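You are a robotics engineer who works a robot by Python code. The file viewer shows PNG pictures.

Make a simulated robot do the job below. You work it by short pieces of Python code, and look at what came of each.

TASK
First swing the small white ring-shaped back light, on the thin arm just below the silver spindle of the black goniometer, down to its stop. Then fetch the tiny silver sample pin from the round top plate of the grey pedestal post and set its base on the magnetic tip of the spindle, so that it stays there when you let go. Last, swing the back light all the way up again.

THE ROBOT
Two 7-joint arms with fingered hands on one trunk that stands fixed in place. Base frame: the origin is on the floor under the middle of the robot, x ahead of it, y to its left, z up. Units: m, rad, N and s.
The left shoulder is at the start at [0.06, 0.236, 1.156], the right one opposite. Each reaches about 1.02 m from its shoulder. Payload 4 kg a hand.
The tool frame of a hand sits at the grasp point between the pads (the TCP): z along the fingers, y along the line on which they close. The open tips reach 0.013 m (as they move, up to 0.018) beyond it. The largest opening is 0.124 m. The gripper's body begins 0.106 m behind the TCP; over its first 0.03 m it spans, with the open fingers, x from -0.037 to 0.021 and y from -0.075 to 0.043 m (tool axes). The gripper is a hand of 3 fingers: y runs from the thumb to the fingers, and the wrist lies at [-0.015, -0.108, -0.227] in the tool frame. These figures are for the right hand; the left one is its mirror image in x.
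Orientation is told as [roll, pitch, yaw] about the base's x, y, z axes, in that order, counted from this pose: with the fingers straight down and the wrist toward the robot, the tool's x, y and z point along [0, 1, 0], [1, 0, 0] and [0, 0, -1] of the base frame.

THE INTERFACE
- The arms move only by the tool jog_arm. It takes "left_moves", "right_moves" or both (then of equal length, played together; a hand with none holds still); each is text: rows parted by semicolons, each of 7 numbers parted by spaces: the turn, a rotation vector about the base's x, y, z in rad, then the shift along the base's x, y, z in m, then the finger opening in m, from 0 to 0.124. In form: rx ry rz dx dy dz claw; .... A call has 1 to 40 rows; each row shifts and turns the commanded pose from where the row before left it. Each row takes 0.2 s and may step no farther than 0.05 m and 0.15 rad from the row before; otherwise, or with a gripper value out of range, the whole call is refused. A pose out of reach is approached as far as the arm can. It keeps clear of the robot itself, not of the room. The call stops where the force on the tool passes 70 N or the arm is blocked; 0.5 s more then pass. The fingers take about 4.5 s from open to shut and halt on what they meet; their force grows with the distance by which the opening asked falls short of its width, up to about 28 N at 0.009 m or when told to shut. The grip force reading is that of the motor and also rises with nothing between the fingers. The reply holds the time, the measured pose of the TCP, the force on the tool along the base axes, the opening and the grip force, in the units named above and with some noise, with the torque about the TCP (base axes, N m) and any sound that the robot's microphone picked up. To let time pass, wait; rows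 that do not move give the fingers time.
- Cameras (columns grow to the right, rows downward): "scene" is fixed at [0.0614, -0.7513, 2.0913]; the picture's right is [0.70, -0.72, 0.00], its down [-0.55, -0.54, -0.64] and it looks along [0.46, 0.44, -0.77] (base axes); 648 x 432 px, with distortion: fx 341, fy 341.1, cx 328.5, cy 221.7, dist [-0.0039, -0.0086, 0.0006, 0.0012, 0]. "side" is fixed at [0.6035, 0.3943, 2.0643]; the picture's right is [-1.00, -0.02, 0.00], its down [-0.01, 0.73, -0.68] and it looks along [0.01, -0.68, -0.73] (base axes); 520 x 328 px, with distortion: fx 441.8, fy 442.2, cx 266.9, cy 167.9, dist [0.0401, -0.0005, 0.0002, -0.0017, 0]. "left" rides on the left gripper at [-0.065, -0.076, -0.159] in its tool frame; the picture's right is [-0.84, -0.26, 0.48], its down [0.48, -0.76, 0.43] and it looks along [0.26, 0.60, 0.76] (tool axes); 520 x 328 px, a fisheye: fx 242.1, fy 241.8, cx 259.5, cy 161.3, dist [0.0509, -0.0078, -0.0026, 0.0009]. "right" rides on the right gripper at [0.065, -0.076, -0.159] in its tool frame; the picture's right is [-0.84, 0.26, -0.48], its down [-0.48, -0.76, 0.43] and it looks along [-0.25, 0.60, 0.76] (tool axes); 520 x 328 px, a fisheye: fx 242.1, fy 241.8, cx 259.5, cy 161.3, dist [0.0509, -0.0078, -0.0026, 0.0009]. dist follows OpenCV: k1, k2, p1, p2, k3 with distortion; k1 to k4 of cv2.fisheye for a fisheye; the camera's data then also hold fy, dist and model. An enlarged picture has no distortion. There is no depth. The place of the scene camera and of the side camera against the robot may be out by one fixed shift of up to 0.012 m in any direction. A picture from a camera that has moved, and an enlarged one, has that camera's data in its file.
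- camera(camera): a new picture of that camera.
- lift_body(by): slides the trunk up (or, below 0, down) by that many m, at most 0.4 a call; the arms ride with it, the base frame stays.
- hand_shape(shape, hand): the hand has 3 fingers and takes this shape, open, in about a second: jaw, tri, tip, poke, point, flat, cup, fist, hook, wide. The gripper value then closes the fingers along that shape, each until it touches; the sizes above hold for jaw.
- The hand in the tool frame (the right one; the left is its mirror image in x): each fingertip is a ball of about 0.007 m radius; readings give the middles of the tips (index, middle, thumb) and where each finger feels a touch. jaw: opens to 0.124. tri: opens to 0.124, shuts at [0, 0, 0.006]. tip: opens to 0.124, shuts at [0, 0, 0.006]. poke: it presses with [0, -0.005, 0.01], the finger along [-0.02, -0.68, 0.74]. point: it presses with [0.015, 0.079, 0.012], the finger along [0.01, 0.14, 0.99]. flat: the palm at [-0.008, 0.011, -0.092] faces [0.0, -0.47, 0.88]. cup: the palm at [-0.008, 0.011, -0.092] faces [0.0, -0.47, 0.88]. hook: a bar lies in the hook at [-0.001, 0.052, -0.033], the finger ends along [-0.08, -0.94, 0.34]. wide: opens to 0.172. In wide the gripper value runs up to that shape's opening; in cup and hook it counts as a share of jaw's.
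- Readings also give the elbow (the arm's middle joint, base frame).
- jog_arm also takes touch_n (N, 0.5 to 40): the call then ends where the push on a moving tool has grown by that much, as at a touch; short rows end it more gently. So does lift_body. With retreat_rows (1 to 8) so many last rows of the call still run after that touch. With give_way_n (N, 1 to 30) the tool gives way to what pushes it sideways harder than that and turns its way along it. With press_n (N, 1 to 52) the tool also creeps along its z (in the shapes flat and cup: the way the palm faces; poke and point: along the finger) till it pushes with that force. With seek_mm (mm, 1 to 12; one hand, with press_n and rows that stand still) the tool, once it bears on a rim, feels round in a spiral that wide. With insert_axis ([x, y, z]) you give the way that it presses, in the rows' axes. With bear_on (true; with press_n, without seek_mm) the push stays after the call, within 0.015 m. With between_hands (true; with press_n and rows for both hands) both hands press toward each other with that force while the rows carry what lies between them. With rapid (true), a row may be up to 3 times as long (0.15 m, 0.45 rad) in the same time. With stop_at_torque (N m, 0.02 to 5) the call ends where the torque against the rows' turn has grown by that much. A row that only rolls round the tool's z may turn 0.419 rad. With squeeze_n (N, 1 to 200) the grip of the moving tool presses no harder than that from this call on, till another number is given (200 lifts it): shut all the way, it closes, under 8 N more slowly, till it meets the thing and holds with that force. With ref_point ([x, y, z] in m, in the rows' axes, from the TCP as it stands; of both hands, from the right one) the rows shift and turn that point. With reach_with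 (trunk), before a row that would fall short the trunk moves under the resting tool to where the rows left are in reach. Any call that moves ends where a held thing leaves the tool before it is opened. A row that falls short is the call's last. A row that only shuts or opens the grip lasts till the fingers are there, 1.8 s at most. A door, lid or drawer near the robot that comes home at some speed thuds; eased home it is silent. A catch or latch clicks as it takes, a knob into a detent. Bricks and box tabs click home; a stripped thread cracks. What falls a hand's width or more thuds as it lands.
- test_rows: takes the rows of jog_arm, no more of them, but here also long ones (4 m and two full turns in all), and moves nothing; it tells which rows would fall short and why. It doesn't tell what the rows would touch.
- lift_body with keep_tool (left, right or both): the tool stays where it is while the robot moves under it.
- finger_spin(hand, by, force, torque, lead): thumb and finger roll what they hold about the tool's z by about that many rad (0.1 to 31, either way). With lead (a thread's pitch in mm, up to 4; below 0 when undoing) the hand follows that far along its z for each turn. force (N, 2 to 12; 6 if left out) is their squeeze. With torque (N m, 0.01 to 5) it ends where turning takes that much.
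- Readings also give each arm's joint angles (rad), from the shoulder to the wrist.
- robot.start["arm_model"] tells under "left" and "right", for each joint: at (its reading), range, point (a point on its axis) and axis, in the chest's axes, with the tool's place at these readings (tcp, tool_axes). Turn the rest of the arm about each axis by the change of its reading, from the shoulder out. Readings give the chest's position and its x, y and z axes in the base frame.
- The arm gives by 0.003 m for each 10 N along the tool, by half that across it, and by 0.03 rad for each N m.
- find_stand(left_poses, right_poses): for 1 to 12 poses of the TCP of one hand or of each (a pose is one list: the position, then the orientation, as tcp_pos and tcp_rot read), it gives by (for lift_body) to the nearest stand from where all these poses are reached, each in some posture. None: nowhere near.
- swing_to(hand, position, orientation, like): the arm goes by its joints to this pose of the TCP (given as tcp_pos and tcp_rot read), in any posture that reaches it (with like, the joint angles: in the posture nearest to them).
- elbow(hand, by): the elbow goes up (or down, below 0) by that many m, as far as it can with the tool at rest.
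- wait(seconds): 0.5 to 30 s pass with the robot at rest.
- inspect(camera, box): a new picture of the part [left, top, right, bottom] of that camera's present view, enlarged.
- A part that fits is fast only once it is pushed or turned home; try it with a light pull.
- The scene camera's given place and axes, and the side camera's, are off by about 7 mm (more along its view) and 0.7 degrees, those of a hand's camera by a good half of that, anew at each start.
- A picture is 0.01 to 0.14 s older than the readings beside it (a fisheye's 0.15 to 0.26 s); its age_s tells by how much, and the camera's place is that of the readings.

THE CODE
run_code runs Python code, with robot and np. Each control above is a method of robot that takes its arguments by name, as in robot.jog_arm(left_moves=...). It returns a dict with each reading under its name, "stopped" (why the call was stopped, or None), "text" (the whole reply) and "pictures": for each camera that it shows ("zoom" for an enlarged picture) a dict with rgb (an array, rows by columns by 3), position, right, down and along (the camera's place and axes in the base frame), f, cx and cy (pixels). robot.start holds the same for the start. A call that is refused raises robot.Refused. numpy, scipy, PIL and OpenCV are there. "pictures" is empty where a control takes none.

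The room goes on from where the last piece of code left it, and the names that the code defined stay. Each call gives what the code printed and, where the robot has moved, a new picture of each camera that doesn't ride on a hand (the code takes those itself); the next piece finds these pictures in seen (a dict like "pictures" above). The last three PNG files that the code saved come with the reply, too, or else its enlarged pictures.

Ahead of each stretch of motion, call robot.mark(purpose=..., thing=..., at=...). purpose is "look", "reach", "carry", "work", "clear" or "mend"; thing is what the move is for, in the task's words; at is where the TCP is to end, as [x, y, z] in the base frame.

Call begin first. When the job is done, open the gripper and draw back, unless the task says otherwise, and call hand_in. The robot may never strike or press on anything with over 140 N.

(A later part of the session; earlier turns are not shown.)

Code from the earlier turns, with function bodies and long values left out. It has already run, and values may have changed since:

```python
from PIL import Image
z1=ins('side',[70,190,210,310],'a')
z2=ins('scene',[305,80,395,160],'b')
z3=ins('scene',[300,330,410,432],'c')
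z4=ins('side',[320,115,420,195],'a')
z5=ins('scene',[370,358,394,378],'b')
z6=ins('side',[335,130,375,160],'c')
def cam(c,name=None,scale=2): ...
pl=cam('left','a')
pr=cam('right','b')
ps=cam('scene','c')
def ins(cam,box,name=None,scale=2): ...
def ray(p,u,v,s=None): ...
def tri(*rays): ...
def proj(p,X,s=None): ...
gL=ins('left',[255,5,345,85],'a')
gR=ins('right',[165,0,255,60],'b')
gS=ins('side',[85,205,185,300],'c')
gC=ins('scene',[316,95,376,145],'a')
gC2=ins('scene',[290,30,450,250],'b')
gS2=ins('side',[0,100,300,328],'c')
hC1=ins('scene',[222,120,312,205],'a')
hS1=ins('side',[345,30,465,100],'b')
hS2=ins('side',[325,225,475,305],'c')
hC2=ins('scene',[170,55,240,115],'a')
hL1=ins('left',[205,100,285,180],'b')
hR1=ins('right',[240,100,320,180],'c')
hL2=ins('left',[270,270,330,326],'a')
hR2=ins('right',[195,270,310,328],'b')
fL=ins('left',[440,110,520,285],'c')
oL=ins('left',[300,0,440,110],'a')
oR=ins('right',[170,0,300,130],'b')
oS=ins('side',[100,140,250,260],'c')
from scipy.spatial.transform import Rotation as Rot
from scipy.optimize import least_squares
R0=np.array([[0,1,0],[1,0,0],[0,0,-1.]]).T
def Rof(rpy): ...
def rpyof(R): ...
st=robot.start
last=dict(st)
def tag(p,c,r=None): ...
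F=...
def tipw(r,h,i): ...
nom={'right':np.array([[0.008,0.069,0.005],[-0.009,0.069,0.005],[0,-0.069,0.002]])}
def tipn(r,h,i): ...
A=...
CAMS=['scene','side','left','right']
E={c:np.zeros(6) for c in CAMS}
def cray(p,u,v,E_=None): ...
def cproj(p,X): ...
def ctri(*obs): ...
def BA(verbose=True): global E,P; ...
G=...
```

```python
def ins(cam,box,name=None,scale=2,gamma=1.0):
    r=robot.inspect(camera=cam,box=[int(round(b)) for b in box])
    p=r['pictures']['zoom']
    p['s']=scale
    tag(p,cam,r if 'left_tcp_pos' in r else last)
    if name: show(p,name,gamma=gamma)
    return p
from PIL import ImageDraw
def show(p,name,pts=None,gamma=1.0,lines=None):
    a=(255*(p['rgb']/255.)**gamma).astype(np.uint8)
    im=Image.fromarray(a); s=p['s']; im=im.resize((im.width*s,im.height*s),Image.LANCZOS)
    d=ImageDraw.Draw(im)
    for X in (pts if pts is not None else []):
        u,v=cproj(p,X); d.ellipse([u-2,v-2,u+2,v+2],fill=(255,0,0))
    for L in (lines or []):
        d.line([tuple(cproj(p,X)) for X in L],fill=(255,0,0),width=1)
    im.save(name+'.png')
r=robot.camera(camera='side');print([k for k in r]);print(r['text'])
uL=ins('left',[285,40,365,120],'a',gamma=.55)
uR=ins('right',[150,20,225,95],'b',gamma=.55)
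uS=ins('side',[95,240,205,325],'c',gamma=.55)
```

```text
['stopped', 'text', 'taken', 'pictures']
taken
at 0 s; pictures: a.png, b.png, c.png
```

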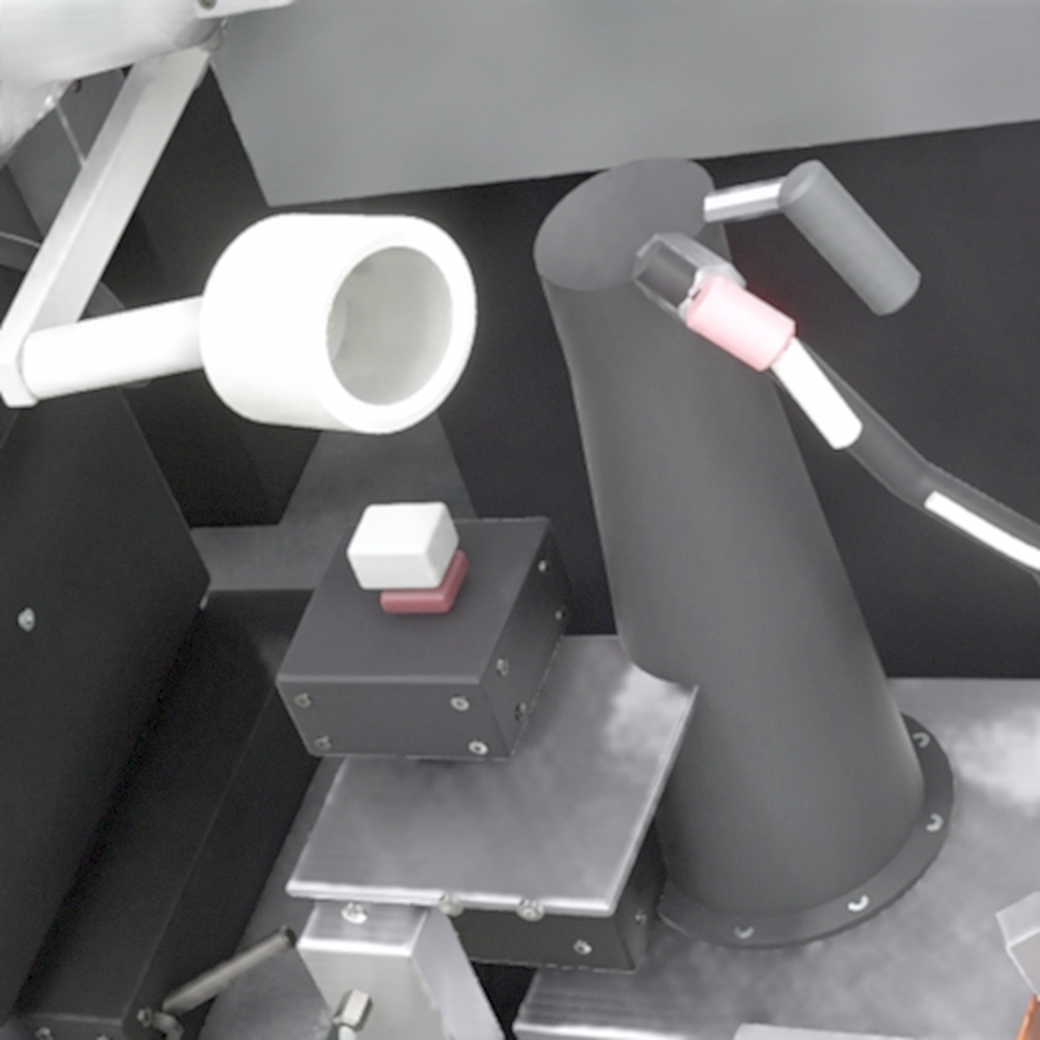

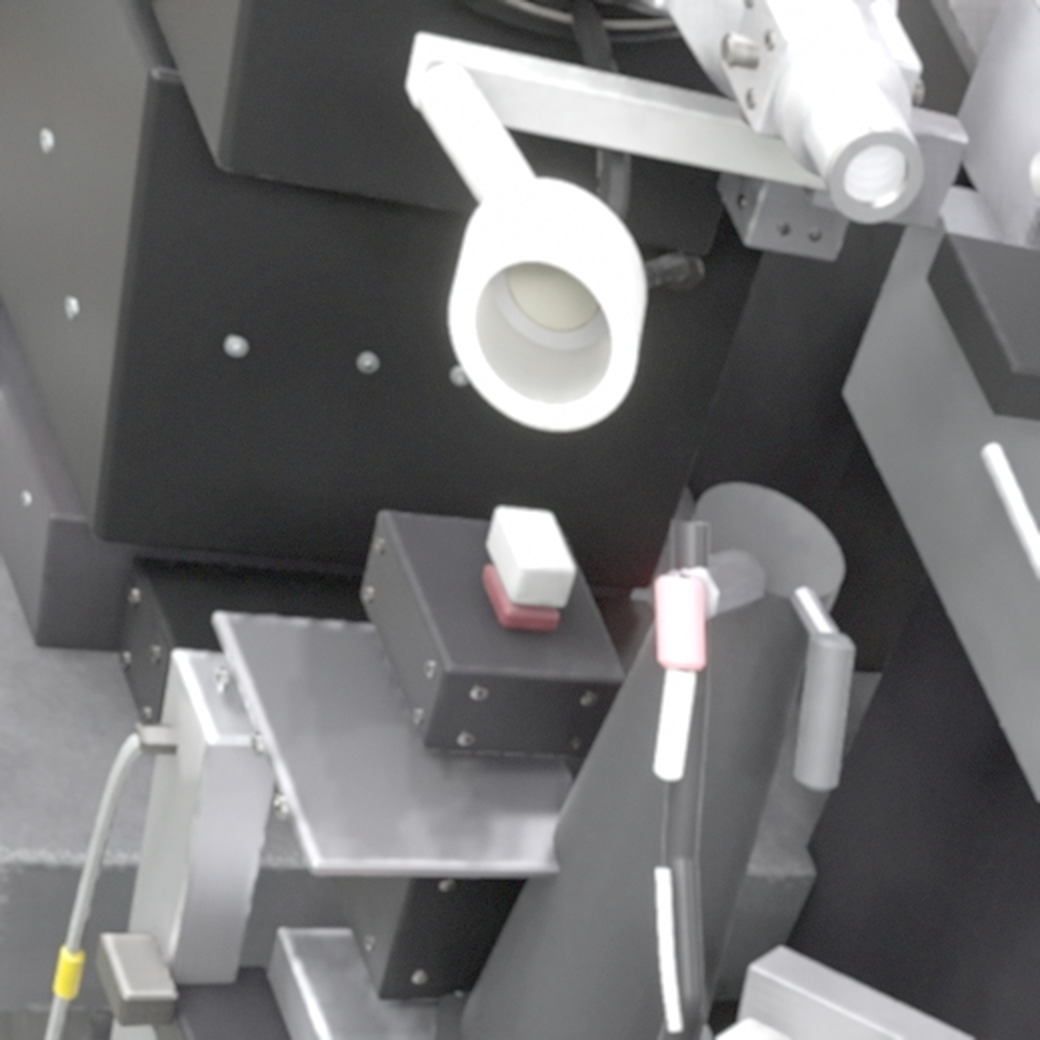

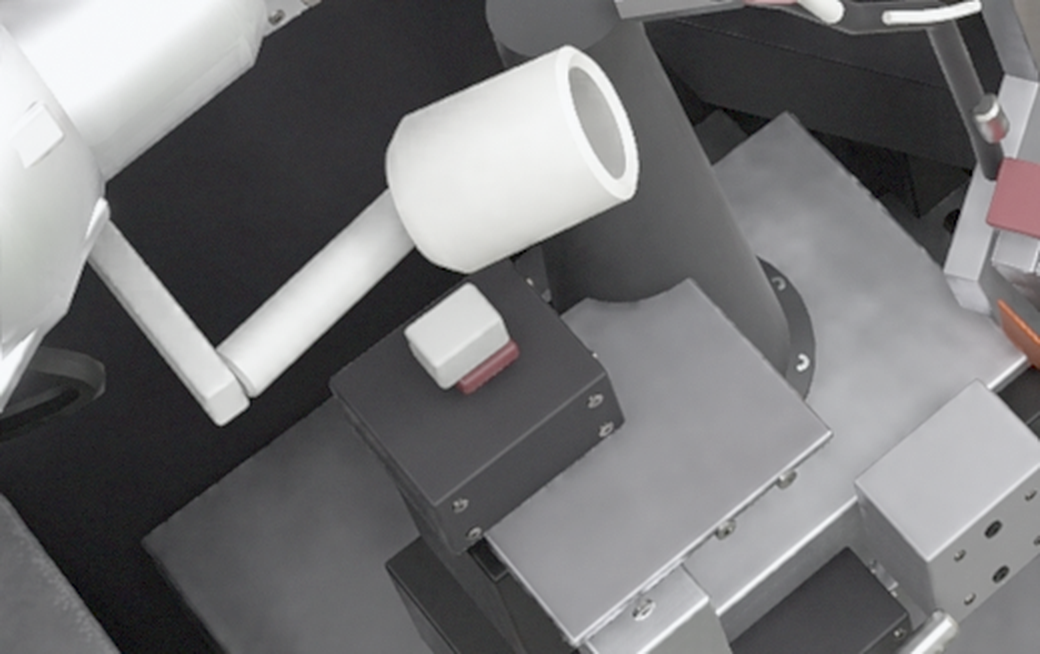

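```python
G2={'boxFL':[(uL,483,683),(uR,451,672),(uS,607,372)],'boxBL':[(uL,279,677),(uR,381,512),(uS,437,504)],'boxFR':[(uL,548,519),(uR,622,682)],
'plFL':[(uL,612,910),(uR,317,868),(uS,831,434)],'plBL':[(uL,288,888),(uR,214,615),(uS,576,642)],
'gscr':[(uR,236,346),(gC,432,727)],'gscr2':[(uR,367,362),(gC,585,723)]}
for k,v in G2.items():
    P[k],e=ctri(*v);print(k,P[k],e)
for a_,b_ in (('plA','plC'),('boxBL','boxFL'),('plBL','plFL'),('scrA','scrC'),('screw','tip'),('gscr','gscr2')):
    d=P[a_]-P[b_];print(a_,np.degrees(np.arctan2(d[1],d[0])),d)
ang=np.radians(44.8)
av=np.array([-np.cos(ang),-np.sin(ang),0]);bv=np.array([np.sin(ang),-np.cos(ang),0]);zv=np.array([0,0,1.])
M=np.array([av,bv,zv]).T
T0=P['tip'].copy()
loc=lambda X:(np.array(X)-T0)@M
wor=lambda l:T0+np.array(l)@M.T
for k in P: print(k,(loc(P[k])*1000).round(1))
def onplane(p,u,v,X,n):
    o,d=cray(p,u,v);return o+d*((np.array(X)-o)@n)/(d@n)
for aa in(-0.088,-0.091,-0.094):
  print([ (loc(onplane(gC,u,v,wor([aa,0,0]),av))*1000).round(1) for u,v in((917,405),(962,372),(371,383),(600,430),(600,379))])
pv=ins('scene',[354,113,374,127],'a',gamma=.8)
sp=ins('scene',[341,108,357,120],'b')
spL=ins('left',[305,15,327,35],'c')
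```

```text
boxFL [ 0.817  -0.0326  1.2359] [0.0005, 0.0008, 0.0006]
boxBL [0.8532 0.0053 1.2378] [0.0006, 0.0002, 0.0006]
boxFR [ 0.8487 -0.0658  1.2384] [0.0004, 0.0004]
plFL [ 0.7619 -0.0309  1.2059] [0.0005, 0.0008, 0.0006]
plBL [0.8192 0.028  1.2074] [0.0003, 0.0001, 0.0003]
gscr [0.9729 0.1001 1.1593] [0.0002, 0.0002]
gscr2 [1.0007 0.0725 1.1596] [0.0003, 0.0003]
plA 44.59530779610327 [ 0.0559  0.0551 -0.0003]
boxBL 46.34456858136833 [0.0361 0.0379 0.002 ]
plBL 45.75135103798762 [0.0573 0.0588 0.0014]
scrA 44.98239086404038 [0.0768 0.0768 0.0046]
screw 45.03798649537787 [0.039  0.0391 0.0283]
gscr 135.1731939489595 [-0.0278  0.0276 -0.0003]
tip [0. 0. 0.]
ring [  5.6 -66.1 -47.2]
block [ -33.6  -33.9 -137.8]
rod [ 23.   39.6 -47. ]
screw [-55.3  -0.2  28.3]
stud [-32.  -23.2   0.3]
lens [18.4 49.5  0.3]
post [ 26.5 -10.  -78.2]
pin [ 739.6   74.2 -366.1]
h1 [ 779.1  102.2 -368. ]
h2 [ 838.1   86.7 -368. ]
h3 [ 881.3   43.6 -367.6]
nozscrew [57.2  5.3 68.1]
scrA [ 88.4  55.2 -34.2]
scrB [136.1  55.3 -40.8]
scrC [197.   55.5 -38.7]
plA [ 72.1 118.   42.2]
plB [150.2 117.9 -16.2]
plC [150.5 117.8  42.6]
scr1 [ 502.5  -86.8 -463.3]
scr2 [ 502.1   51.9 -463.9]
bolt1 [  931.7  -172.8 -1361.6]
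bolt2 [  627.3   140.8 -1383.9]
corner [  970.1  -206.8 -1373.4]
redtop [ 122.2  -69.1 -219. ]
yel [ 181.2  -58.9 -156.8]
armend [-94.5 -60.7 -53.7]
rodroot [-88.7 -55.9 -59.8]
pivot [-98.8  60.  -71.6]
pink [ 65.3 -50.4 -67.7]
pinkblk [ 48.5 -44.4 -57.1]
noztip [40.8 12.4 32.7]
nozpinend [19.  -5.9 73.4]
nozblockcorner [63.9 10.8 53.1]
bent [72.6 60.2 23.1]
plateA [ 126.9  -39.6 -105.1]
plateB [226.6  20.6 -57.5]
barend [194.9 -51.6 -56.1]
nut [218.4  43.9 -49.6]
rodbend [261.   39.8 -44.1]
wire [197.  -19.1 -73. ]
whitebox [ 158.2  -53.  -100.7]
nozscrew2 [139.1  42.7 166. ]
boxFL [ -10.2  -59.  -161.3]
boxBL [ -62.5  -60.4 -159.3]
boxFR [  -9.2  -13.2 -158.7]
plFL [  27.7  -99.1 -191.2]
plBL [ -54.4 -100.4 -189.8]
gscr [-214.2  -43.3 -237.8]
gscr2 [-214.5   -4.2 -237.5]
[array([-88. ,  59. , -61.2]), array([-88. ,  68.3, -53.1]), array([-88. , -60.7, -53.2]), array([-88. , -10.4, -66.1]), array([-88. , -10.8, -53.2])]
[array([-91. ,  59.4, -63.2]), array([-91. ,  68.7, -55.1]), array([-91. , -60.7, -55.2]), array([-91. , -10.2, -68.1]), array([-91. , -10.6, -55.2])]
[array([-94. ,  59.8, -65.2]), array([-94. ,  69.1, -57.1]), array([-94. , -60.6, -57.2]), array([-94. , -10.1, -70.1]), array([-94. , -10.4, -57.2])]
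at 0 s; pictures: a.png, b.png, c.png
```

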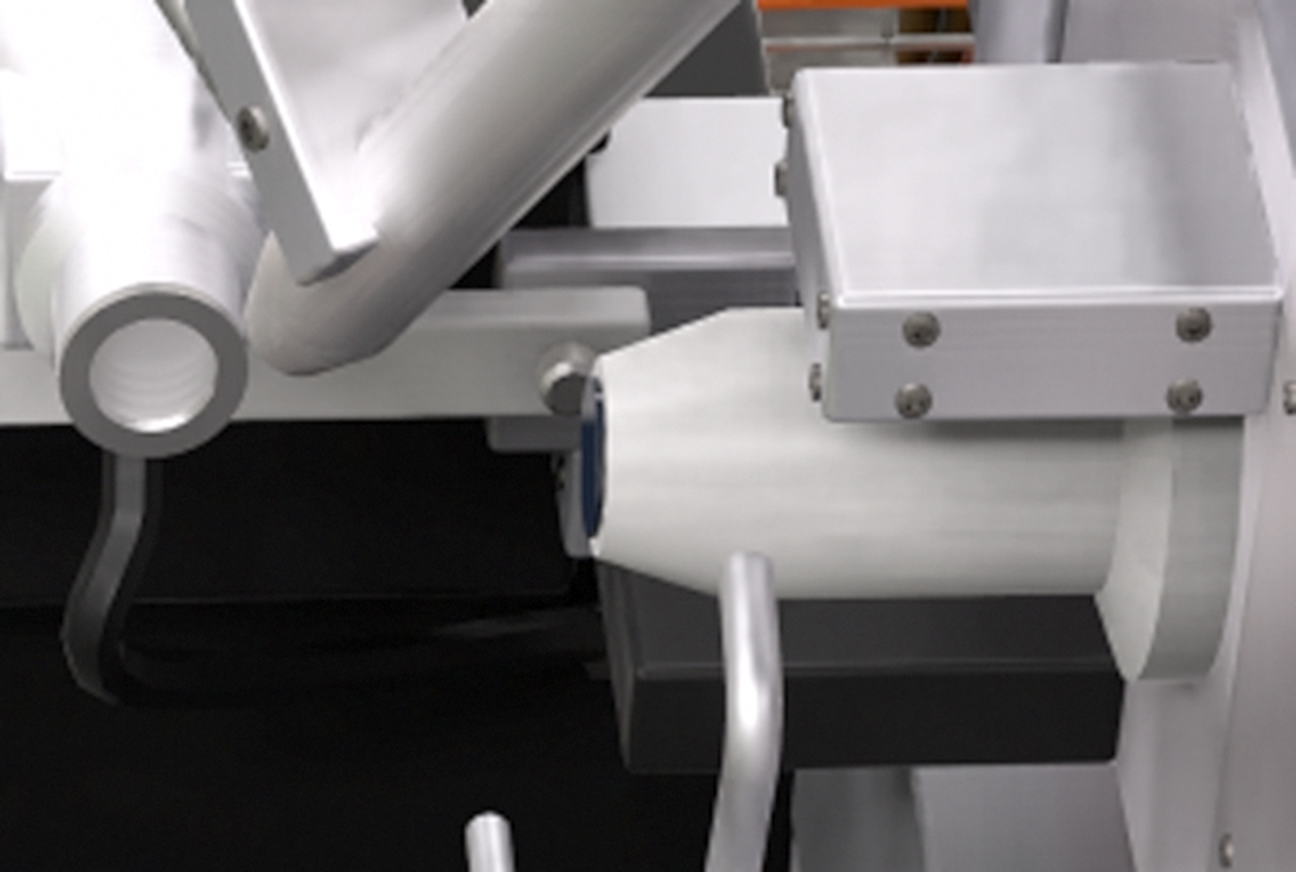

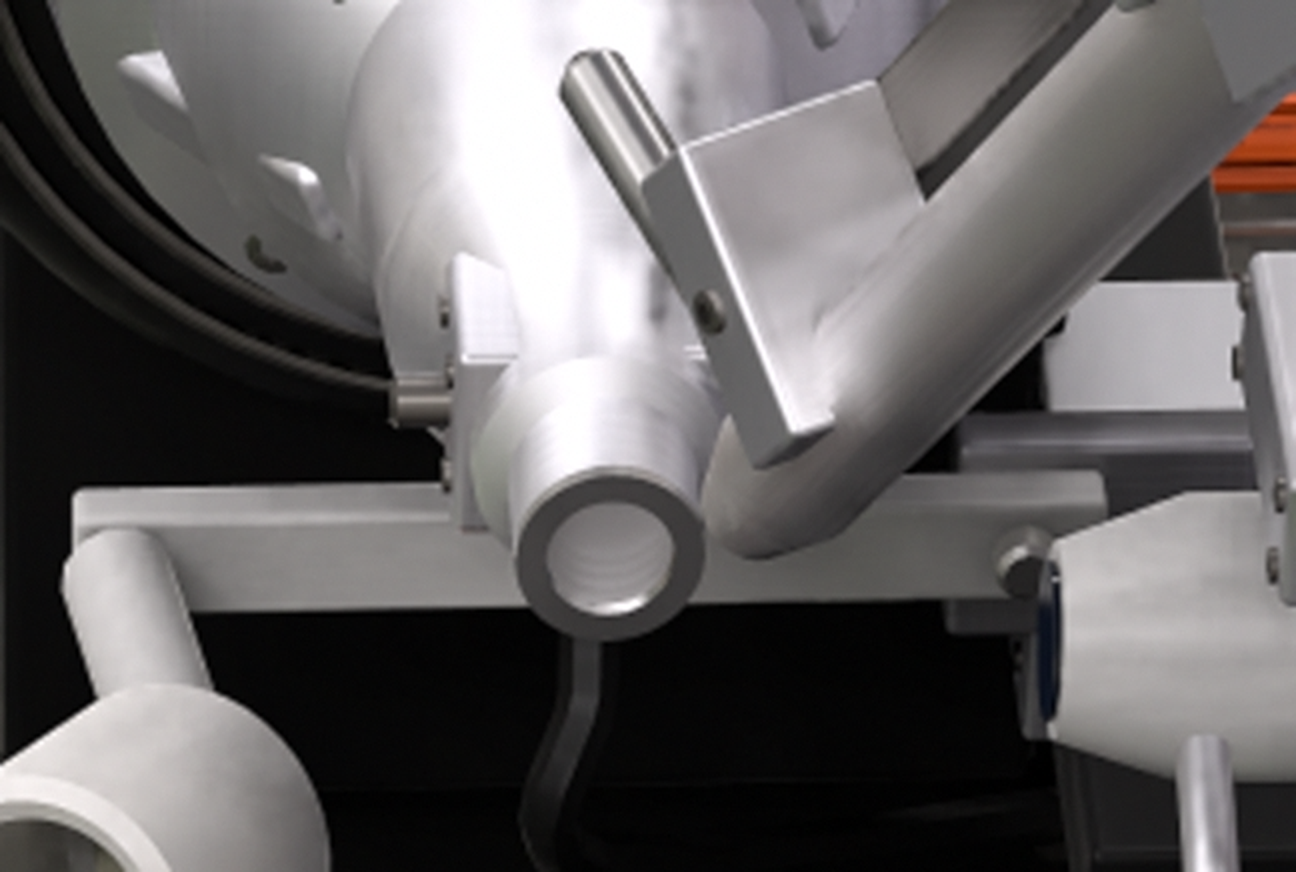

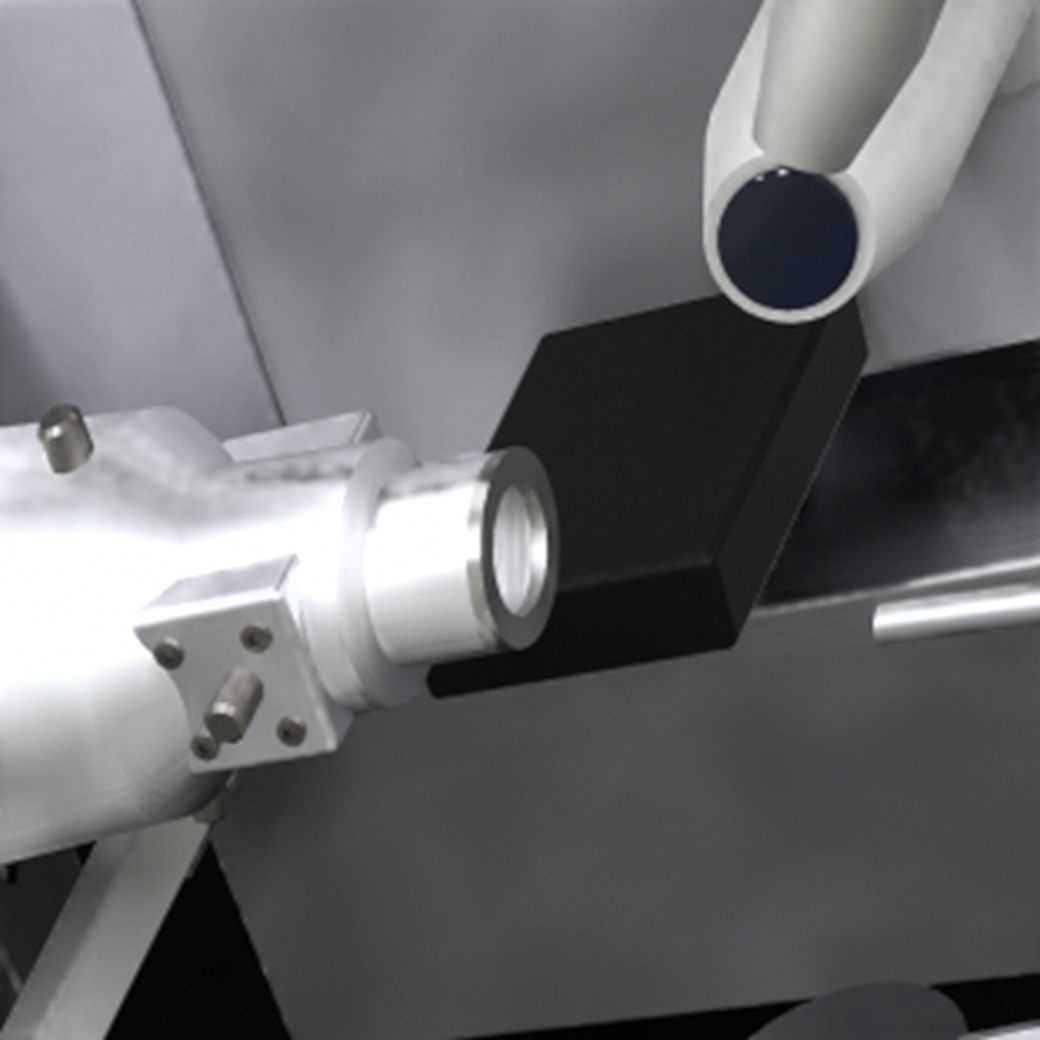

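```python
ang=np.radians(45.0)
av=np.array([-np.cos(ang),-np.sin(ang),0]);bv=np.array([np.sin(ang),-np.cos(ang),0]);M=np.array([av,bv,zv]).T
def circ(c,n,r,N=48):
    n=np.array(n,float);n/=np.linalg.norm(n);u=np.cross(n,[0.1,0.2,0.9]);u/=np.linalg.norm(u);v=np.cross(n,u)
    return [np.array(c)+r*(np.cos(t)*u+np.sin(t)*v) for t in np.linspace(0,2*np.pi,N)]
# ring silhouettes
sil=[(uS,410,113),(uS,555,51),(uS,475,270),(uS,620,204),(uL,290,214),(uL,390,217),(uL,280,424),(uL,365,433),(gC,385,483),(gC,310,532),(gC,490,643),(gC,410,697)]
def f(x):
    n=M@np.array([1,x[0],x[1]]);n/=np.linalg.norm(n);r=[]
    for a in sil:
        o,d=cray(*a);m=np.cross(d,n);m/=np.linalg.norm(m);r.append(abs((P['ring']-o)@m)-x[2])
    return np.array(r)*1000
s=least_squares(f,[-.3,.2,.017]);print(s.x,s.fun)
rn=M@np.array([1,s.x[0],s.x[1]]);rn/=np.linalg.norm(rn);rr=s.x[2]
L=[circ(P['ring']-t*rn,rn,rr) for t in(0,.018,.036)]
show(uS,'a',lines=L);show(gC,'b',lines=L+[circ(T0,av,.0105),circ(T0,av,.007)])
print('ring mid',loc(P['ring']-.018*rn))
Rr=Rof(st['right_tcp_rot']);tr=np.array(st['right_tcp_pos'])
tl=lambda X:((X-tr)@Rr*1000).round(0)
for k,v in {'idxPIP':[(hS1,293,343),(hR1,652,167)],'idxDIP':[(hS1,235,470),(hR1,408,410)],'thMCP':[(hS1,870,277),(hR2,672,115)],'thIP':[(hS1,885,426),(hR2,370,447)],
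 'midPIP':[(hS1,192,245),(hC1,903,252)],'midDIP':[(hS1,163,408),(hC1,910,382)],'midMCP':[(hS1,455,40),(hC1,725,158)],'wristball':[(ps,382,213),(tag(dict(st['pictures']['side'],s=1),'side'),505,-25)]}.items():
    X,e=ctri(*v);print(k,tl(X),e)
Rl=Rof(st['left_tcp_rot']);tl_=np.array(st['left_tcp_pos'])
for k,v in {'idxMCP':[(hS2,455,82),(hC2,655,292)],'scr':[(hS2,739,129),(hC2,400,100)]}.items():
    X,e=ctri(*v);print(k,((X-tl_)@Rl*1000).round(),e)
w=ins('scene',[90,10,310,200],'c')
```

```text
[-0.4883  0.3533  0.0198] [ 0.3225 -0.8216  0.3155  0.5516  0.3104 -0.6516  0.2087  0.1772  0.0539
 -0.1496  0.1085 -0.4256]
ring mid [-0.01   -0.0586 -0.0527]
idxPIP [ 18.  66. -49.] [0.0002, 0.0002]
idxDIP [ 16.  71. -17.] [0.0002, 0.0002]
thMCP [ 15. -43. -63.] [0.0002, 0.0002]
thIP [ 10. -58. -25.] [0.0002, 0.0002]
midPIP [-12.  82. -51.] [0.0001, 0.0001]
midDIP [ -9.  82. -14.] [0.0001, 0.0001]
midMCP [-11.  40. -97.] [0.0001, 0.0001]
wristball [  26.  -85. -206.] [0.0066, 0.0066]
idxMCP [-12.  35. -97.] [0.0, 0.0]
scr [  19.    9. -132.] [0.0032, 0.0032]
at 0 s; pictures: a.png, b.png, c.png
```

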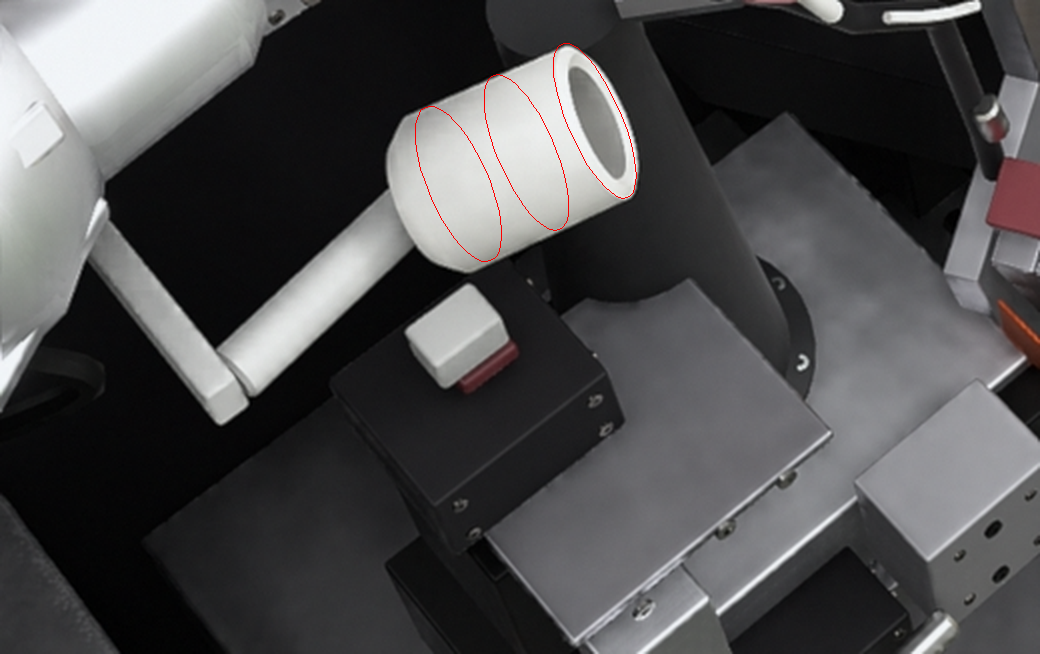

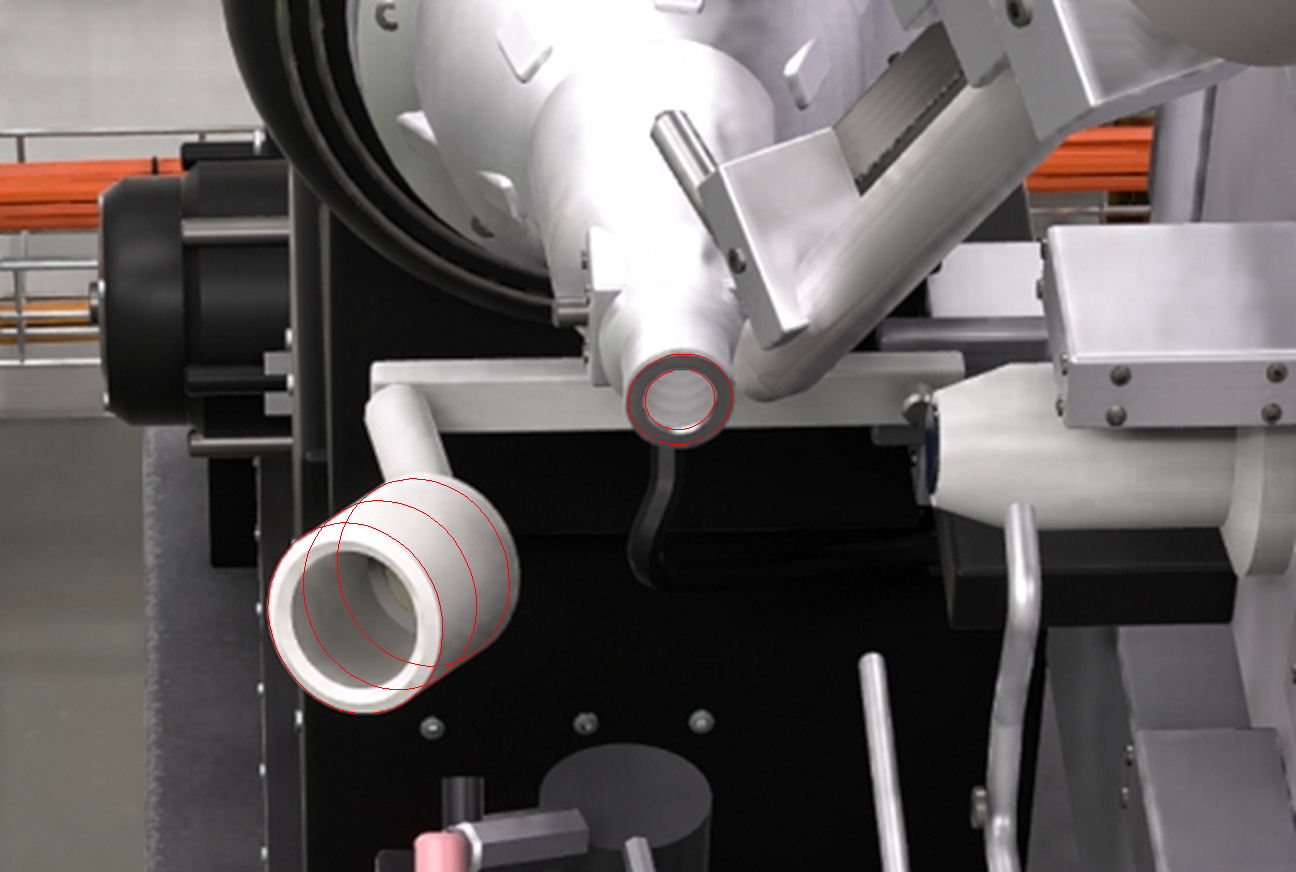

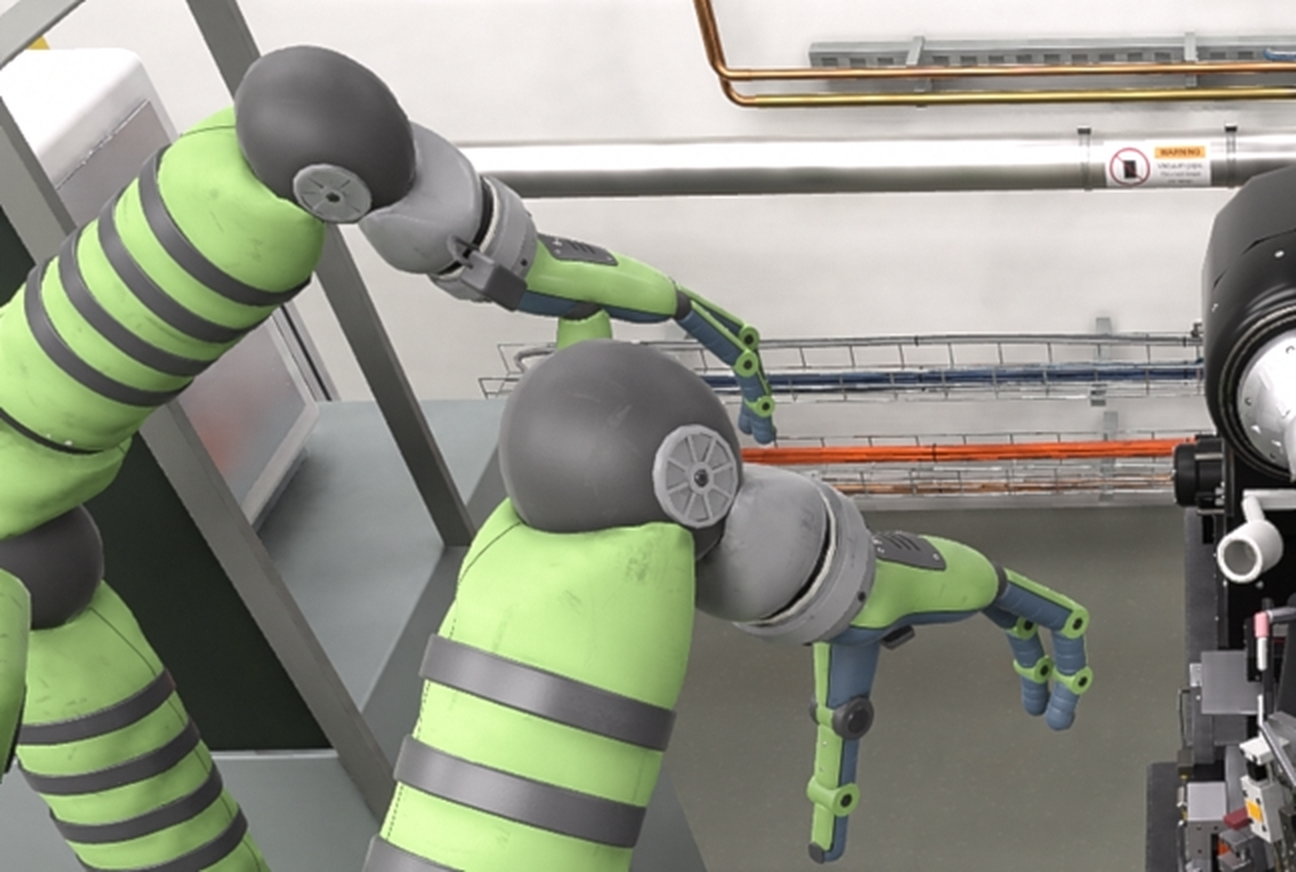

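```python
def hand_caps(h,g):
    C=[]
    def chain(pts,tipy,rads):
        pts=np.array(pts,float);m=pts[0];d=pts[-1]-m;Ln=np.hypot(d[1],d[2])
        a0=np.arctan2(d[1],d[2]);a1=np.arcsin((tipy-m[1])/Ln)
        Rx=Rot.from_rotvec([a0-a1,0,0]);q=m+Rx.apply(pts-m)
        for i in range(len(q)-1): C.append((q[i],q[i+1],rads[i]))
    chain([[.012,.035,-.097],[.010,.066,-.049],[.009,.071,-.017],[.008,.069,.005]],g/2+.007,[.011,.0095,.008])
    chain([[-.012,.040,-.097],[-.012,.082,-.051],[-.009,.082,-.014],[-.009,.069,.005]],g/2+.007,[.011,.0095,.008])
    chain([[.008,-.025,-.11],[.003,-.043,-.063],[.001,-.058,-.025],[0,-.069,.002]],-g/2-.007,[.017,.011,.009])
    C+=[(np.array([.008,.028,-.10]),np.array([.004,-.04,-.135]),.017),(np.array([-.013,.03,-.10]),np.array([-.015,-.04,-.135]),.017),
        (np.array([-.015,-.058,-.16]),np.array([-.015,-.07,-.176]),.047),(np.array([-.015,-.108,-.227]),np.array([-.015,-.108,-.228]),.052),
        (np.array([.03,-.07,-.165]),np.array([.065,-.082,-.168]),.024)]
    if h=='left': C=[(a*[-1,1,1],b*[-1,1,1],r) for a,b,r in C]
    return C
HN=['i1','i2','i3','m1','m2','m3','t1','t2','t3','palmA','palmB','flange','wrist','cam']
def spheres(C,names,step=.005):
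    S=[];N=[]
    for (a,b,r),n in zip(C,names):
        a=np.array(a,float);b=np.array(b,float);k=max(2,int(np.linalg.norm(b-a)/max(step,r/2))+1)
        for t in np.linspace(0,1,k): S.append([*(a+t*(b-a)),r]);N.append(n)
    return np.array(S),N
mm=lambda *l:wor(np.array(l)/1000.)
OB={'sp1':(mm(-10,0,0),mm(-20,0,0),.0115),'sp2':(mm(-28,0,0),mm(-45,0,0),.017),'stud':(mm(-32,-14,0),mm(-32,-15,0),.011),'sp3':(mm(-60,0,0),mm(-90,0,0),.026),'sp4':(mm(-125,0,0),mm(-126,0,0),.055),
'gon':(mm(-190,0,0),mm(-400,0,0),.1),'noz':(mm(44,13,37),mm(139,52,158),.010),'nozblk':(mm(58,16,62),mm(48,14,78),.015),'nozpin':(mm(19,-6,73),mm(44,3,70),.005),'nozbig':(mm(160,60,195),mm(260,100,320),.042),'nozplate':(mm(105,35,185),mm(140,50,230),.035),'nozbar':(mm(45,18,80),mm(100,40,165),.01),
'lens':(mm(18,58,0),mm(18,110,0),.014),'lensbox':(mm(18,85,28),mm(18,115,28),.022),'rod':(mm(23,40,-47),mm(261,40,-45),.003),'bent':(mm(72,60,23),mm(90,57,20),.004),'bent2':(mm(90,57,20),mm(88,55,-34),.004),'bent3':(mm(88,55,-36),mm(197,55,-39),.005),'nut':(mm(218,44,-50),mm(219,44,-50),.013),
'post':(mm(27,-10,-92),mm(40,-10,-250),.022),'pink':(mm(48,-44,-57),mm(75,-53,-74),.007),'pink2':(mm(45,-20,-75),mm(55,-45,-63),.008),'pink3':(mm(75,-53,-74),mm(120,-60,-120),.005),
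'plate':(mm(130,-38,-108),mm(227,21,-62),.01),'plate2':(mm(227,21,-62),mm(330,50,-50),.015),'bar':(mm(195,-52,-56),mm(300,-20,-56),.006),'wbox':(mm(160,-50,-118),mm(185,-50,-170),.025),'slide':(mm(225,-10,-95),mm(290,10,-75),.03),
'block':(mm(-39,-34,-146),mm(-29,-34,-146),.010),'box1':(mm(-50,-47,-173),mm(-21,-47,-173),.016),'box2':(mm(-50,-25,-173),mm(-21,-25,-173),.016),'shelf':(mm(-54,-95,-195),mm(25,-95,-195),.006)}
OS,ON=spheres(list(OB.values()),list(OB))
_hc={}
def hs(h,g):
    k=(h,round(g,3))
    if k not in _hc: _hc[k]=spheres(hand_caps(h,g),HN)
    return _hc[k]
def hworld(h,p,R,g):
    S,N=hs(h,g);return np.c_[S[:,:3]@R.T+p,S[:,3]],N
def clear(h,p,R,g,k=3,obs=None,skip=()):
    S,N=hworld(h,p,R,g);O,On=obs or (OS,ON)
    D=np.linalg.norm(S[:,None,:3]-O[None,:,:3],axis=2)-S[:,None,3]-O[None,:,3]
    out=[];used=set(skip);dm=D.min(0)
    for j in np.argsort(dm):
        if On[j] in used: continue
        used.add(On[j]);out.append((round(dm[j]*1000),N[D[:,j].argmin()],On[j]))
        if len(out)==k:break
    return out
PIV=mm(0,59,-61)
# sign: swinging down
sg=1 if Rot.from_rotvec(av*.1).apply(-bv)[2]<0 else -1
hax=av*sg;print('axis for down',hax)
def swing(p,R,th):
    Q=Rot.from_rotvec(hax*th).as_matrix();return PIV+Q@(p-PIV),Q@R
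def ringpose(tilt,blend,t=.017):
    x=-(rn*blend+av*(1-blend));x/=np.linalg.norm(x)
    y=bv*np.sin(tilt)+zv*np.cos(tilt);y-=rn*(y@rn);y/=np.linalg.norm(y)
    x-=y*(x@y);x/=np.linalg.norm(x);R=np.array([x,y,np.cross(x,y)]).T
    return P['ring']-t*rn-R[:,2]*.007,R
for tilt in(30,40,50,60,70):
  for bl in(1,.6):
    p,R=ringpose(np.radians(tilt),bl)
    print(tilt,bl,rpyof(R).round(2),clear('left',p,R,.06,2),clear('left',*swing(p,R,.6),.056,2),clear('left',*swing(p,R,.7),.056,1))
print('right')
def mountR(phi,lean=0):
    z=-av;y=bv*np.cos(phi)-zv*np.sin(phi);R=np.array([np.cross(y,z),y,z]).T
    return R@Rot.from_rotvec([lean,0,0]).as_matrix()
for phi in(-20,0,15,30,45,60,75,90,120):
    R=mountR(np.radians(phi));p=T0+av*.014
    print(phi,rpyof(R).round(2),clear('right',p,R,.008,4,skip=('sp1',)),clear('right',p+av*.005,R,.025,2,skip=('sp1',)))
```

```text
axis for down [-0.7071 -0.7071  0.    ]
30 1 [-0.61 -1.02 -0.7 ] [(1, 'm2', 'stud'), (9, 'm2', 'sp2')] [(-5, 't3', 'box1'), (2, 't3', 'box2')] [(-17, 't2', 'box1')]
30 0.6 [-0.4  -1.02 -0.7 ] [(4, 'm2', 'stud'), (12, 'm2', 'sp2')] [(-4, 't3', 'box1'), (2, 't3', 'box2')] [(-14, 't3', 'box1')]
40 1 [-0.5  -0.89 -0.84] [(-3, 'm2', 'stud'), (3, 'm2', 'sp2')] [(-4, 't3', 'box1'), (3, 't3', 'box2')] [(-15, 't3', 'box1')]
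40 0.6 [-0.29 -0.89 -0.84] [(0, 'm2', 'stud'), (6, 'm2', 'sp2')] [(-4, 't3', 'box1'), (3, 't3', 'box2')] [(-13, 't3', 'box1')]
50 1 [-0.43 -0.76 -0.94] [(-6, 'm2', 'stud'), (-1, 'm2', 'sp2')] [(-5, 't3', 'box1'), (5, 't3', 'block')] [(-14, 't3', 'box1')]
50 0.6 [-0.22 -0.76 -0.94] [(-2, 'm2', 'stud'), (2, 'm2', 'sp2')] [(-5, 't3', 'box1'), (5, 't3', 'block')] [(-13, 't3', 'box1')]
60 1 [-0.38 -0.61 -1.01] [(-9, 'm2', 'stud'), (-6, 'm2', 'sp2')] [(-4, 't3', 'box1'), (1, 'i3', 'post')] [(-14, 't3', 'box1')]
60 0.6 [-0.18 -0.61 -1.01] [(-3, 'm2', 'stud'), (-1, 'm2', 'sp2')] [(-4, 't3', 'box1'), (0, 'i3', 'post')] [(-14, 't3', 'box1')]
70 1 [-0.35 -0.47 -1.08] [(-11, 'm2', 'sp2'), (-9, 'm2', 'sp1')] [(-3, 'i3', 'post'), (-1, 't3', 'box1')] [(-14, 't3', 'box1')]
70 0.6 [-0.16 -0.47 -1.08] [(-6, 'm2', 'sp1'), (-5, 'm2', 'sp2')] [(-4, 'i3', 'post'), (-1, 't3', 'box1')] [(-14, 't3', 'box1')]
right
-20 [ 1.57 -0.35 -0.79] [(-32, 'flange', 'bar'), (-4, 'm1', 'bent2'), (-2, 'm2', 'lens'), (2, 'i2', 'noz')] [(-33, 'flange', 'bar'), (-7, 'm1', 'bent2')]
0 [ 1.57  0.   -0.79] [(-8, 'flange', 'bar'), (-3, 'm1', 'bent2'), (1, 'm2', 'lens'), (8, 'i1', 'bent')] [(-9, 'flange', 'bar'), (-7, 'm1', 'bent2')]
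15 [ 1.57  0.26 -0.79] [(1, 'm1', 'bent2'), (4, 'm1', 'bent3'), (8, 'flange', 'bar'), (8, 't3', 'sp2')] [(-3, 'm1', 'bent2'), (1, 'm1', 'bent3')]
30 [ 1.57  0.52 -0.79] [(-3, 'm1', 'rod'), (5, 'i1', 'bent2'), (7, 'm1', 'bent3'), (8, 't3', 'sp2')] [(-5, 'm1', 'rod'), (3, 'i1', 'bent2')]
45 [ 1.57  0.79 -0.79] [(-2, 'm1', 'rod'), (8, 'i1', 'bent2'), (8, 't3', 'sp2'), (13, 'i1', 'bent3')] [(-5, 'm1', 'rod'), (6, 'i1', 'bent2')]
60 [ 1.57  1.05 -0.79] [(8, 't3', 'sp2'), (9, 't2', 'noz'), (10, 'i1', 'rod'), (13, 'i1', 'bent2')] [(5, 'i1', 'rod'), (8, 't2', 'noz')]
75 [ 1.57  1.31 -0.79] [(6, 't2', 'noz'), (8, 't3', 'sp2'), (11, 'i1', 'rod'), (12, 'm1', 'pink2')] [(3, 't2', 'noz'), (8, 'i1', 'rod')]
solution.py:74: UserWarning: Gimbal lock detected. Setting third angle to zero since it is not possible to uniquely determine all angles.
90 [2.36 1.57 0.  ] [(3, 't2', 'noz'), (6, 'm1', 'pink2'), (8, 't3', 'sp2'), (13, 'm1', 'post')] [(-1, 't2', 'noz'), (4, 'm1', 'pink2')]
120 [-1.57  1.05  2.36] [(2, 'm1', 'pink'), (4, 't2', 'noz'), (7, 'm1', 'pink2'), (8, 't3', 'sp2')] [(-1, 't2', 'noz'), (-1, 'm1', 'pink')]
at 0 s; pictures: none, as the robot has not moved
```

```python
sil=[(uS,230,335),(uS,385,192),(uS,262,388),(uS,412,250),(uL,40,331),(uL,195,298),(uL,45,398),(uL,200,367),(gC,368,425),(gC,383,475),(gC,430,410),(gC,450,468),(uR,425,122),(uR,477,197),(uR,472,78),(uR,533,172)]
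def f(x):
    A_=mm(-88,x[0],x[1]);B_=mm(-35,x[2],x[3]);n=(B_-A_)/np.linalg.norm(B_-A_);r=[]
    for a in sil:
        o,d=cray(*a);m=np.cross(d,n);m/=np.linalg.norm(m);r.append(abs((A_-o)@m)*1000-x[4])
    return np.array(r)
s=least_squares(f,[-56,-60,-50,-60,6]);print(s.x,s.fun)
rodA=mm(-88,s.x[0],s.x[1]);rodB=mm(-35,s.x[2],s.x[3]);rodr=s.x[4]/1000
def light(th):
    Q=Rot.from_rotvec(hax*th).as_matrix();q=lambda X:PIV+Q@(X-PIV)
    S=[];N=[]
    for t in np.linspace(.003,.040,8):
        for X in circ(P['ring']-t*rn,rn,.017,20): S.append([*q(X),.003]);N.append('ring')
    S2,N2=spheres([(q(rodA),q(rodB),rodr),(q(mm(-92,-55,-60)),q(mm(-92,62,-60)),.007)],['stem','lbar'])
    return np.r_[np.array(S),S2],N+N2
def withlight(th):
    S,N=light(th);return np.r_[OS,S],ON+N
def rodpose(tilt,a,yaw=0):
    n=(rodB-rodA)/np.linalg.norm(rodB-rodA);c=rodA+(rodB-rodA)*(a+88)/53
    y=bv*np.sin(tilt)+zv*np.cos(tilt);y-=n*(y@n);y/=np.linalg.norm(y)
    R=np.array([-n,y,np.cross(-n,y)]).T@Rot.from_rotvec([0,yaw,0]).as_matrix()
    return c-R[:,2]*.007,R
O0,O6,O7=withlight(0),withlight(.6),withlight(.7)
for tilt in(10,20,30,40,50):
  for yaw in(0,.2):
    p,R=rodpose(np.radians(tilt),-60,yaw)
    print(tilt,yaw,rpyof(R).round(2),clear('left',p,R,.032,2,O0,('stem',)),clear('left',*swing(p,R,.6),.03,2,O6,('stem',)),clear('left',swing(p,R,.6)[0],R,.03,2,O6,('stem',)))
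print('right')
res=[]
for phi in range(0,125,10):
  for ty in(-30,-20,-10,0,10,20,30,45,60):
    R=mountR(np.radians(phi))@Rot.from_rotvec([0,np.radians(ty),0]).as_matrix();p=T0+av*.008-R[:,2]*.006
    c1=clear('right',p,R,.008,2,skip=('sp1','sp2'));c2=clear('right',p+av*.005,R,.022,2,skip=('sp1','sp2'))
    res.append((ty,min(c1[0][0],c2[0][0]),phi,c1,c2))
for ty in(-30,-20,-10,0,10,20,30,45,60):
    for r_ in sorted([r for r in res if r[0]==ty],key=lambda r:-r[1])[:2]: print(r_)
```

```text
[-54.4402 -61.2011 -46.7813 -60.5845   7.0783] [-0.1881 -0.1308 -0.0357  0.3925 -0.2057 -0.3382 -0.0541 -0.0478 -0.0534
 -0.0871 -0.2126  0.2101  0.4212 -0.5348  0.3073  0.5573]
10 0 [-0.07 -1.4  -0.58] [(9, 'i3', 'ring'), (16, 'm2', 'sp4')] [(-10, 't2', 'box1'), (-7, 't1', 'shelf')] [(1, 't3', 'block'), (2, 't3', 'box2')]
10 0.2 [ 0.13 -1.4  -0.58] [(9, 'i3', 'ring'), (16, 'm3', 'lbar')] [(-9, 't2', 'box1'), (-7, 't1', 'shelf')] [(0, 't3', 'block'), (2, 't3', 'box2')]
20 0 [-0.03 -1.22 -0.61] [(10, 'm2', 'sp4'), (10, 'i3', 'ring')] [(-4, 't2', 'box1'), (-1, 't3', 'block')] [(1, 't3', 'block'), (3, 't3', 'box1')]
20 0.2 [ 0.17 -1.22 -0.61] [(10, 'i3', 'ring'), (13, 'm2', 'sp4')] [(-4, 't2', 'box1'), (-4, 't3', 'block')] [(1, 't3', 'block'), (3, 't3', 'box1')]
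30 0 [-0.02 -1.05 -0.62] [(5, 'm2', 'sp4'), (9, 'm2', 'sp3')] [(-1, 't3', 'block'), (1, 't2', 'box1')] [(2, 't3', 'block'), (3, 't3', 'box1')]
30 0.2 [ 0.18 -1.05 -0.62] [(8, 'm2', 'sp4'), (9, 't2', 'ring')] [(-2, 't3', 'block'), (1, 't2', 'box1')] [(2, 't3', 'block'), (3, 't3', 'box1')]
40 0 [-0.02 -0.88 -0.63] [(1, 'm2', 'sp4'), (3, 'm2', 'sp3')] [(-1, 't3', 'block'), (5, 't3', 'box2')] [(3, 't3', 'block'), (4, 't3', 'box1')]
40 0.2 [ 0.18 -0.88 -0.63] [(3, 'm2', 'sp4'), (4, 'm2', 'sp3')] [(-1, 't3', 'block'), (5, 't3', 'box2')] [(3, 't3', 'block'), (4, 't3', 'box1')]
50 0 [-0.02 -0.7  -0.63] [(-4, 'm2', 'sp4'), (-3, 'm2', 'sp3')] [(0, 't3', 'block'), (6, 't3', 'box2')] [(5, 't3', 'block'), (5, 'm3', 'lbar')]
50 0.2 [ 0.18 -0.7  -0.63] [(-3, 'm2', 'sp3'), (0, 'm2', 'sp4')] [(0, 't3', 'block'), (6, 't3', 'box2')] [(5, 't3', 'block'), (6, 'm3', 'lbar')]
right
(-30, -5, 0, [(-2, 'm1', 'bent'), (0, 'i1', 'noz')], [(-5, 'm1', 'bent'), (-2, 'm2', 'lens')])
(-30, -8, 10, [(-6, 'm1', 'bent'), (-5, 'm1', 'bent2')], [(-8, 'm1', 'bent2'), (-8, 'm1', 'bent')])
(-20, -5, 0, [(-2, 'm1', 'bent2'), (-2, 'm1', 'bent')], [(-5, 'm1', 'bent2'), (-4, 'm1', 'bent')])
(-20, -7, 10, [(-5, 'm1', 'bent2'), (0, 'm1', 'bent')], [(-7, 'm1', 'bent2'), (0, 'm1', 'bent')])
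(-10, 1, 120, [(3, 'm1', 'pink'), (6, 'm1', 'pink2')], [(1, 'm1', 'pink'), (2, 't2', 'noz')])
(-10, 0, 60, [(0, 'i1', 'bent2'), (2, 't2', 'noz')], [(1, 'i1', 'bent2'), (2, 'm1', 'rod')])
(0, 6, 60, [(9, 't2', 'noz'), (10, 'i1', 'rod')], [(6, 'i1', 'rod'), (8, 't2', 'noz')])
(0, 5, 70, [(7, 't2', 'noz'), (10, 'i1', 'rod')], [(5, 't2', 'noz'), (7, 'i1', 'rod')])
(10, 9, 70, [(9, 'm1', 'pink2'), (10, 'm1', 'post')], [(9, 'm1', 'pink2'), (10, 't2', 'noz')])
(10, 8, 60, [(12, 'i1', 'rod'), (14, 'm1', 'post')], [(8, 'i1', 'rod'), (13, 't2', 'noz')])
(20, 8, 50, [(12, 'i1', 'rod'), (13, 'm1', 'post')], [(8, 'i1', 'rod'), (14, 'm1', 'post')])
(20, 8, 60, [(8, 'm1', 'post'), (8, 'm1', 'pink2')], [(8, 'm1', 'post'), (10, 'm1', 'pink2')])
(30, 6, 40, [(9, 'm1', 'rod'), (10, 'palmB', 'pink')], [(6, 'm2', 'rod'), (14, 'palmB', 'pink')])
(30, 6, 50, [(6, 'm1', 'pink2'), (6, 'm1', 'post')], [(7, 'm1', 'post'), (9, 'm1', 'pink2')])
(45, 7, 110, [(12, 'm1', 'pink'), (14, 't2', 'noz')], [(7, 'm1', 'pink'), (8, 't2', 'noz')])
(45, 4, 120, [(10, 't2', 'noz'), (16, 'm3', 'stud')], [(4, 't2', 'noz'), (17, 't1', 'nozblk')])
(60, 13, 110, [(15, 'm3', 'stud'), (18, 'i1', 'pink')], [(13, 't2', 'noz'), (13, 'i1', 'pink')])
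(60, 9, 120, [(15, 'm3', 'stud'), (15, 't2', 'noz')], [(9, 't2', 'noz'), (20, 'm3', 'stud')])
at 0 s; pictures: none, as the robot has not moved
```

```python
def outl(p,S):
    return [circ(s[:3],s[:3]-p['position'],s[3],20) for s in S]
def capl(p,C):
    L=[]
    for a,b,r in C:
        L+=outl(p,[np.r_[a,r],np.r_[b,r]])
        n=np.cross(b-a,a-p['position']);n/=np.linalg.norm(n)
        L+=[[a+n*r,b+n*r],[a-n*r,b-n*r]]
    return L
show(gS2,'a',lines=capl(gS2,OB.values()),gamma=.7)
wL=ins('left',[220,0,400,130],None);show(wL,'b',lines=capl(wL,OB.values()),gamma=.6)
show(gC2,'c',lines=capl(gC2,OB.values()),gamma=.7)
```

```text
at 0 s; pictures: a.png, b.png, c.png
```

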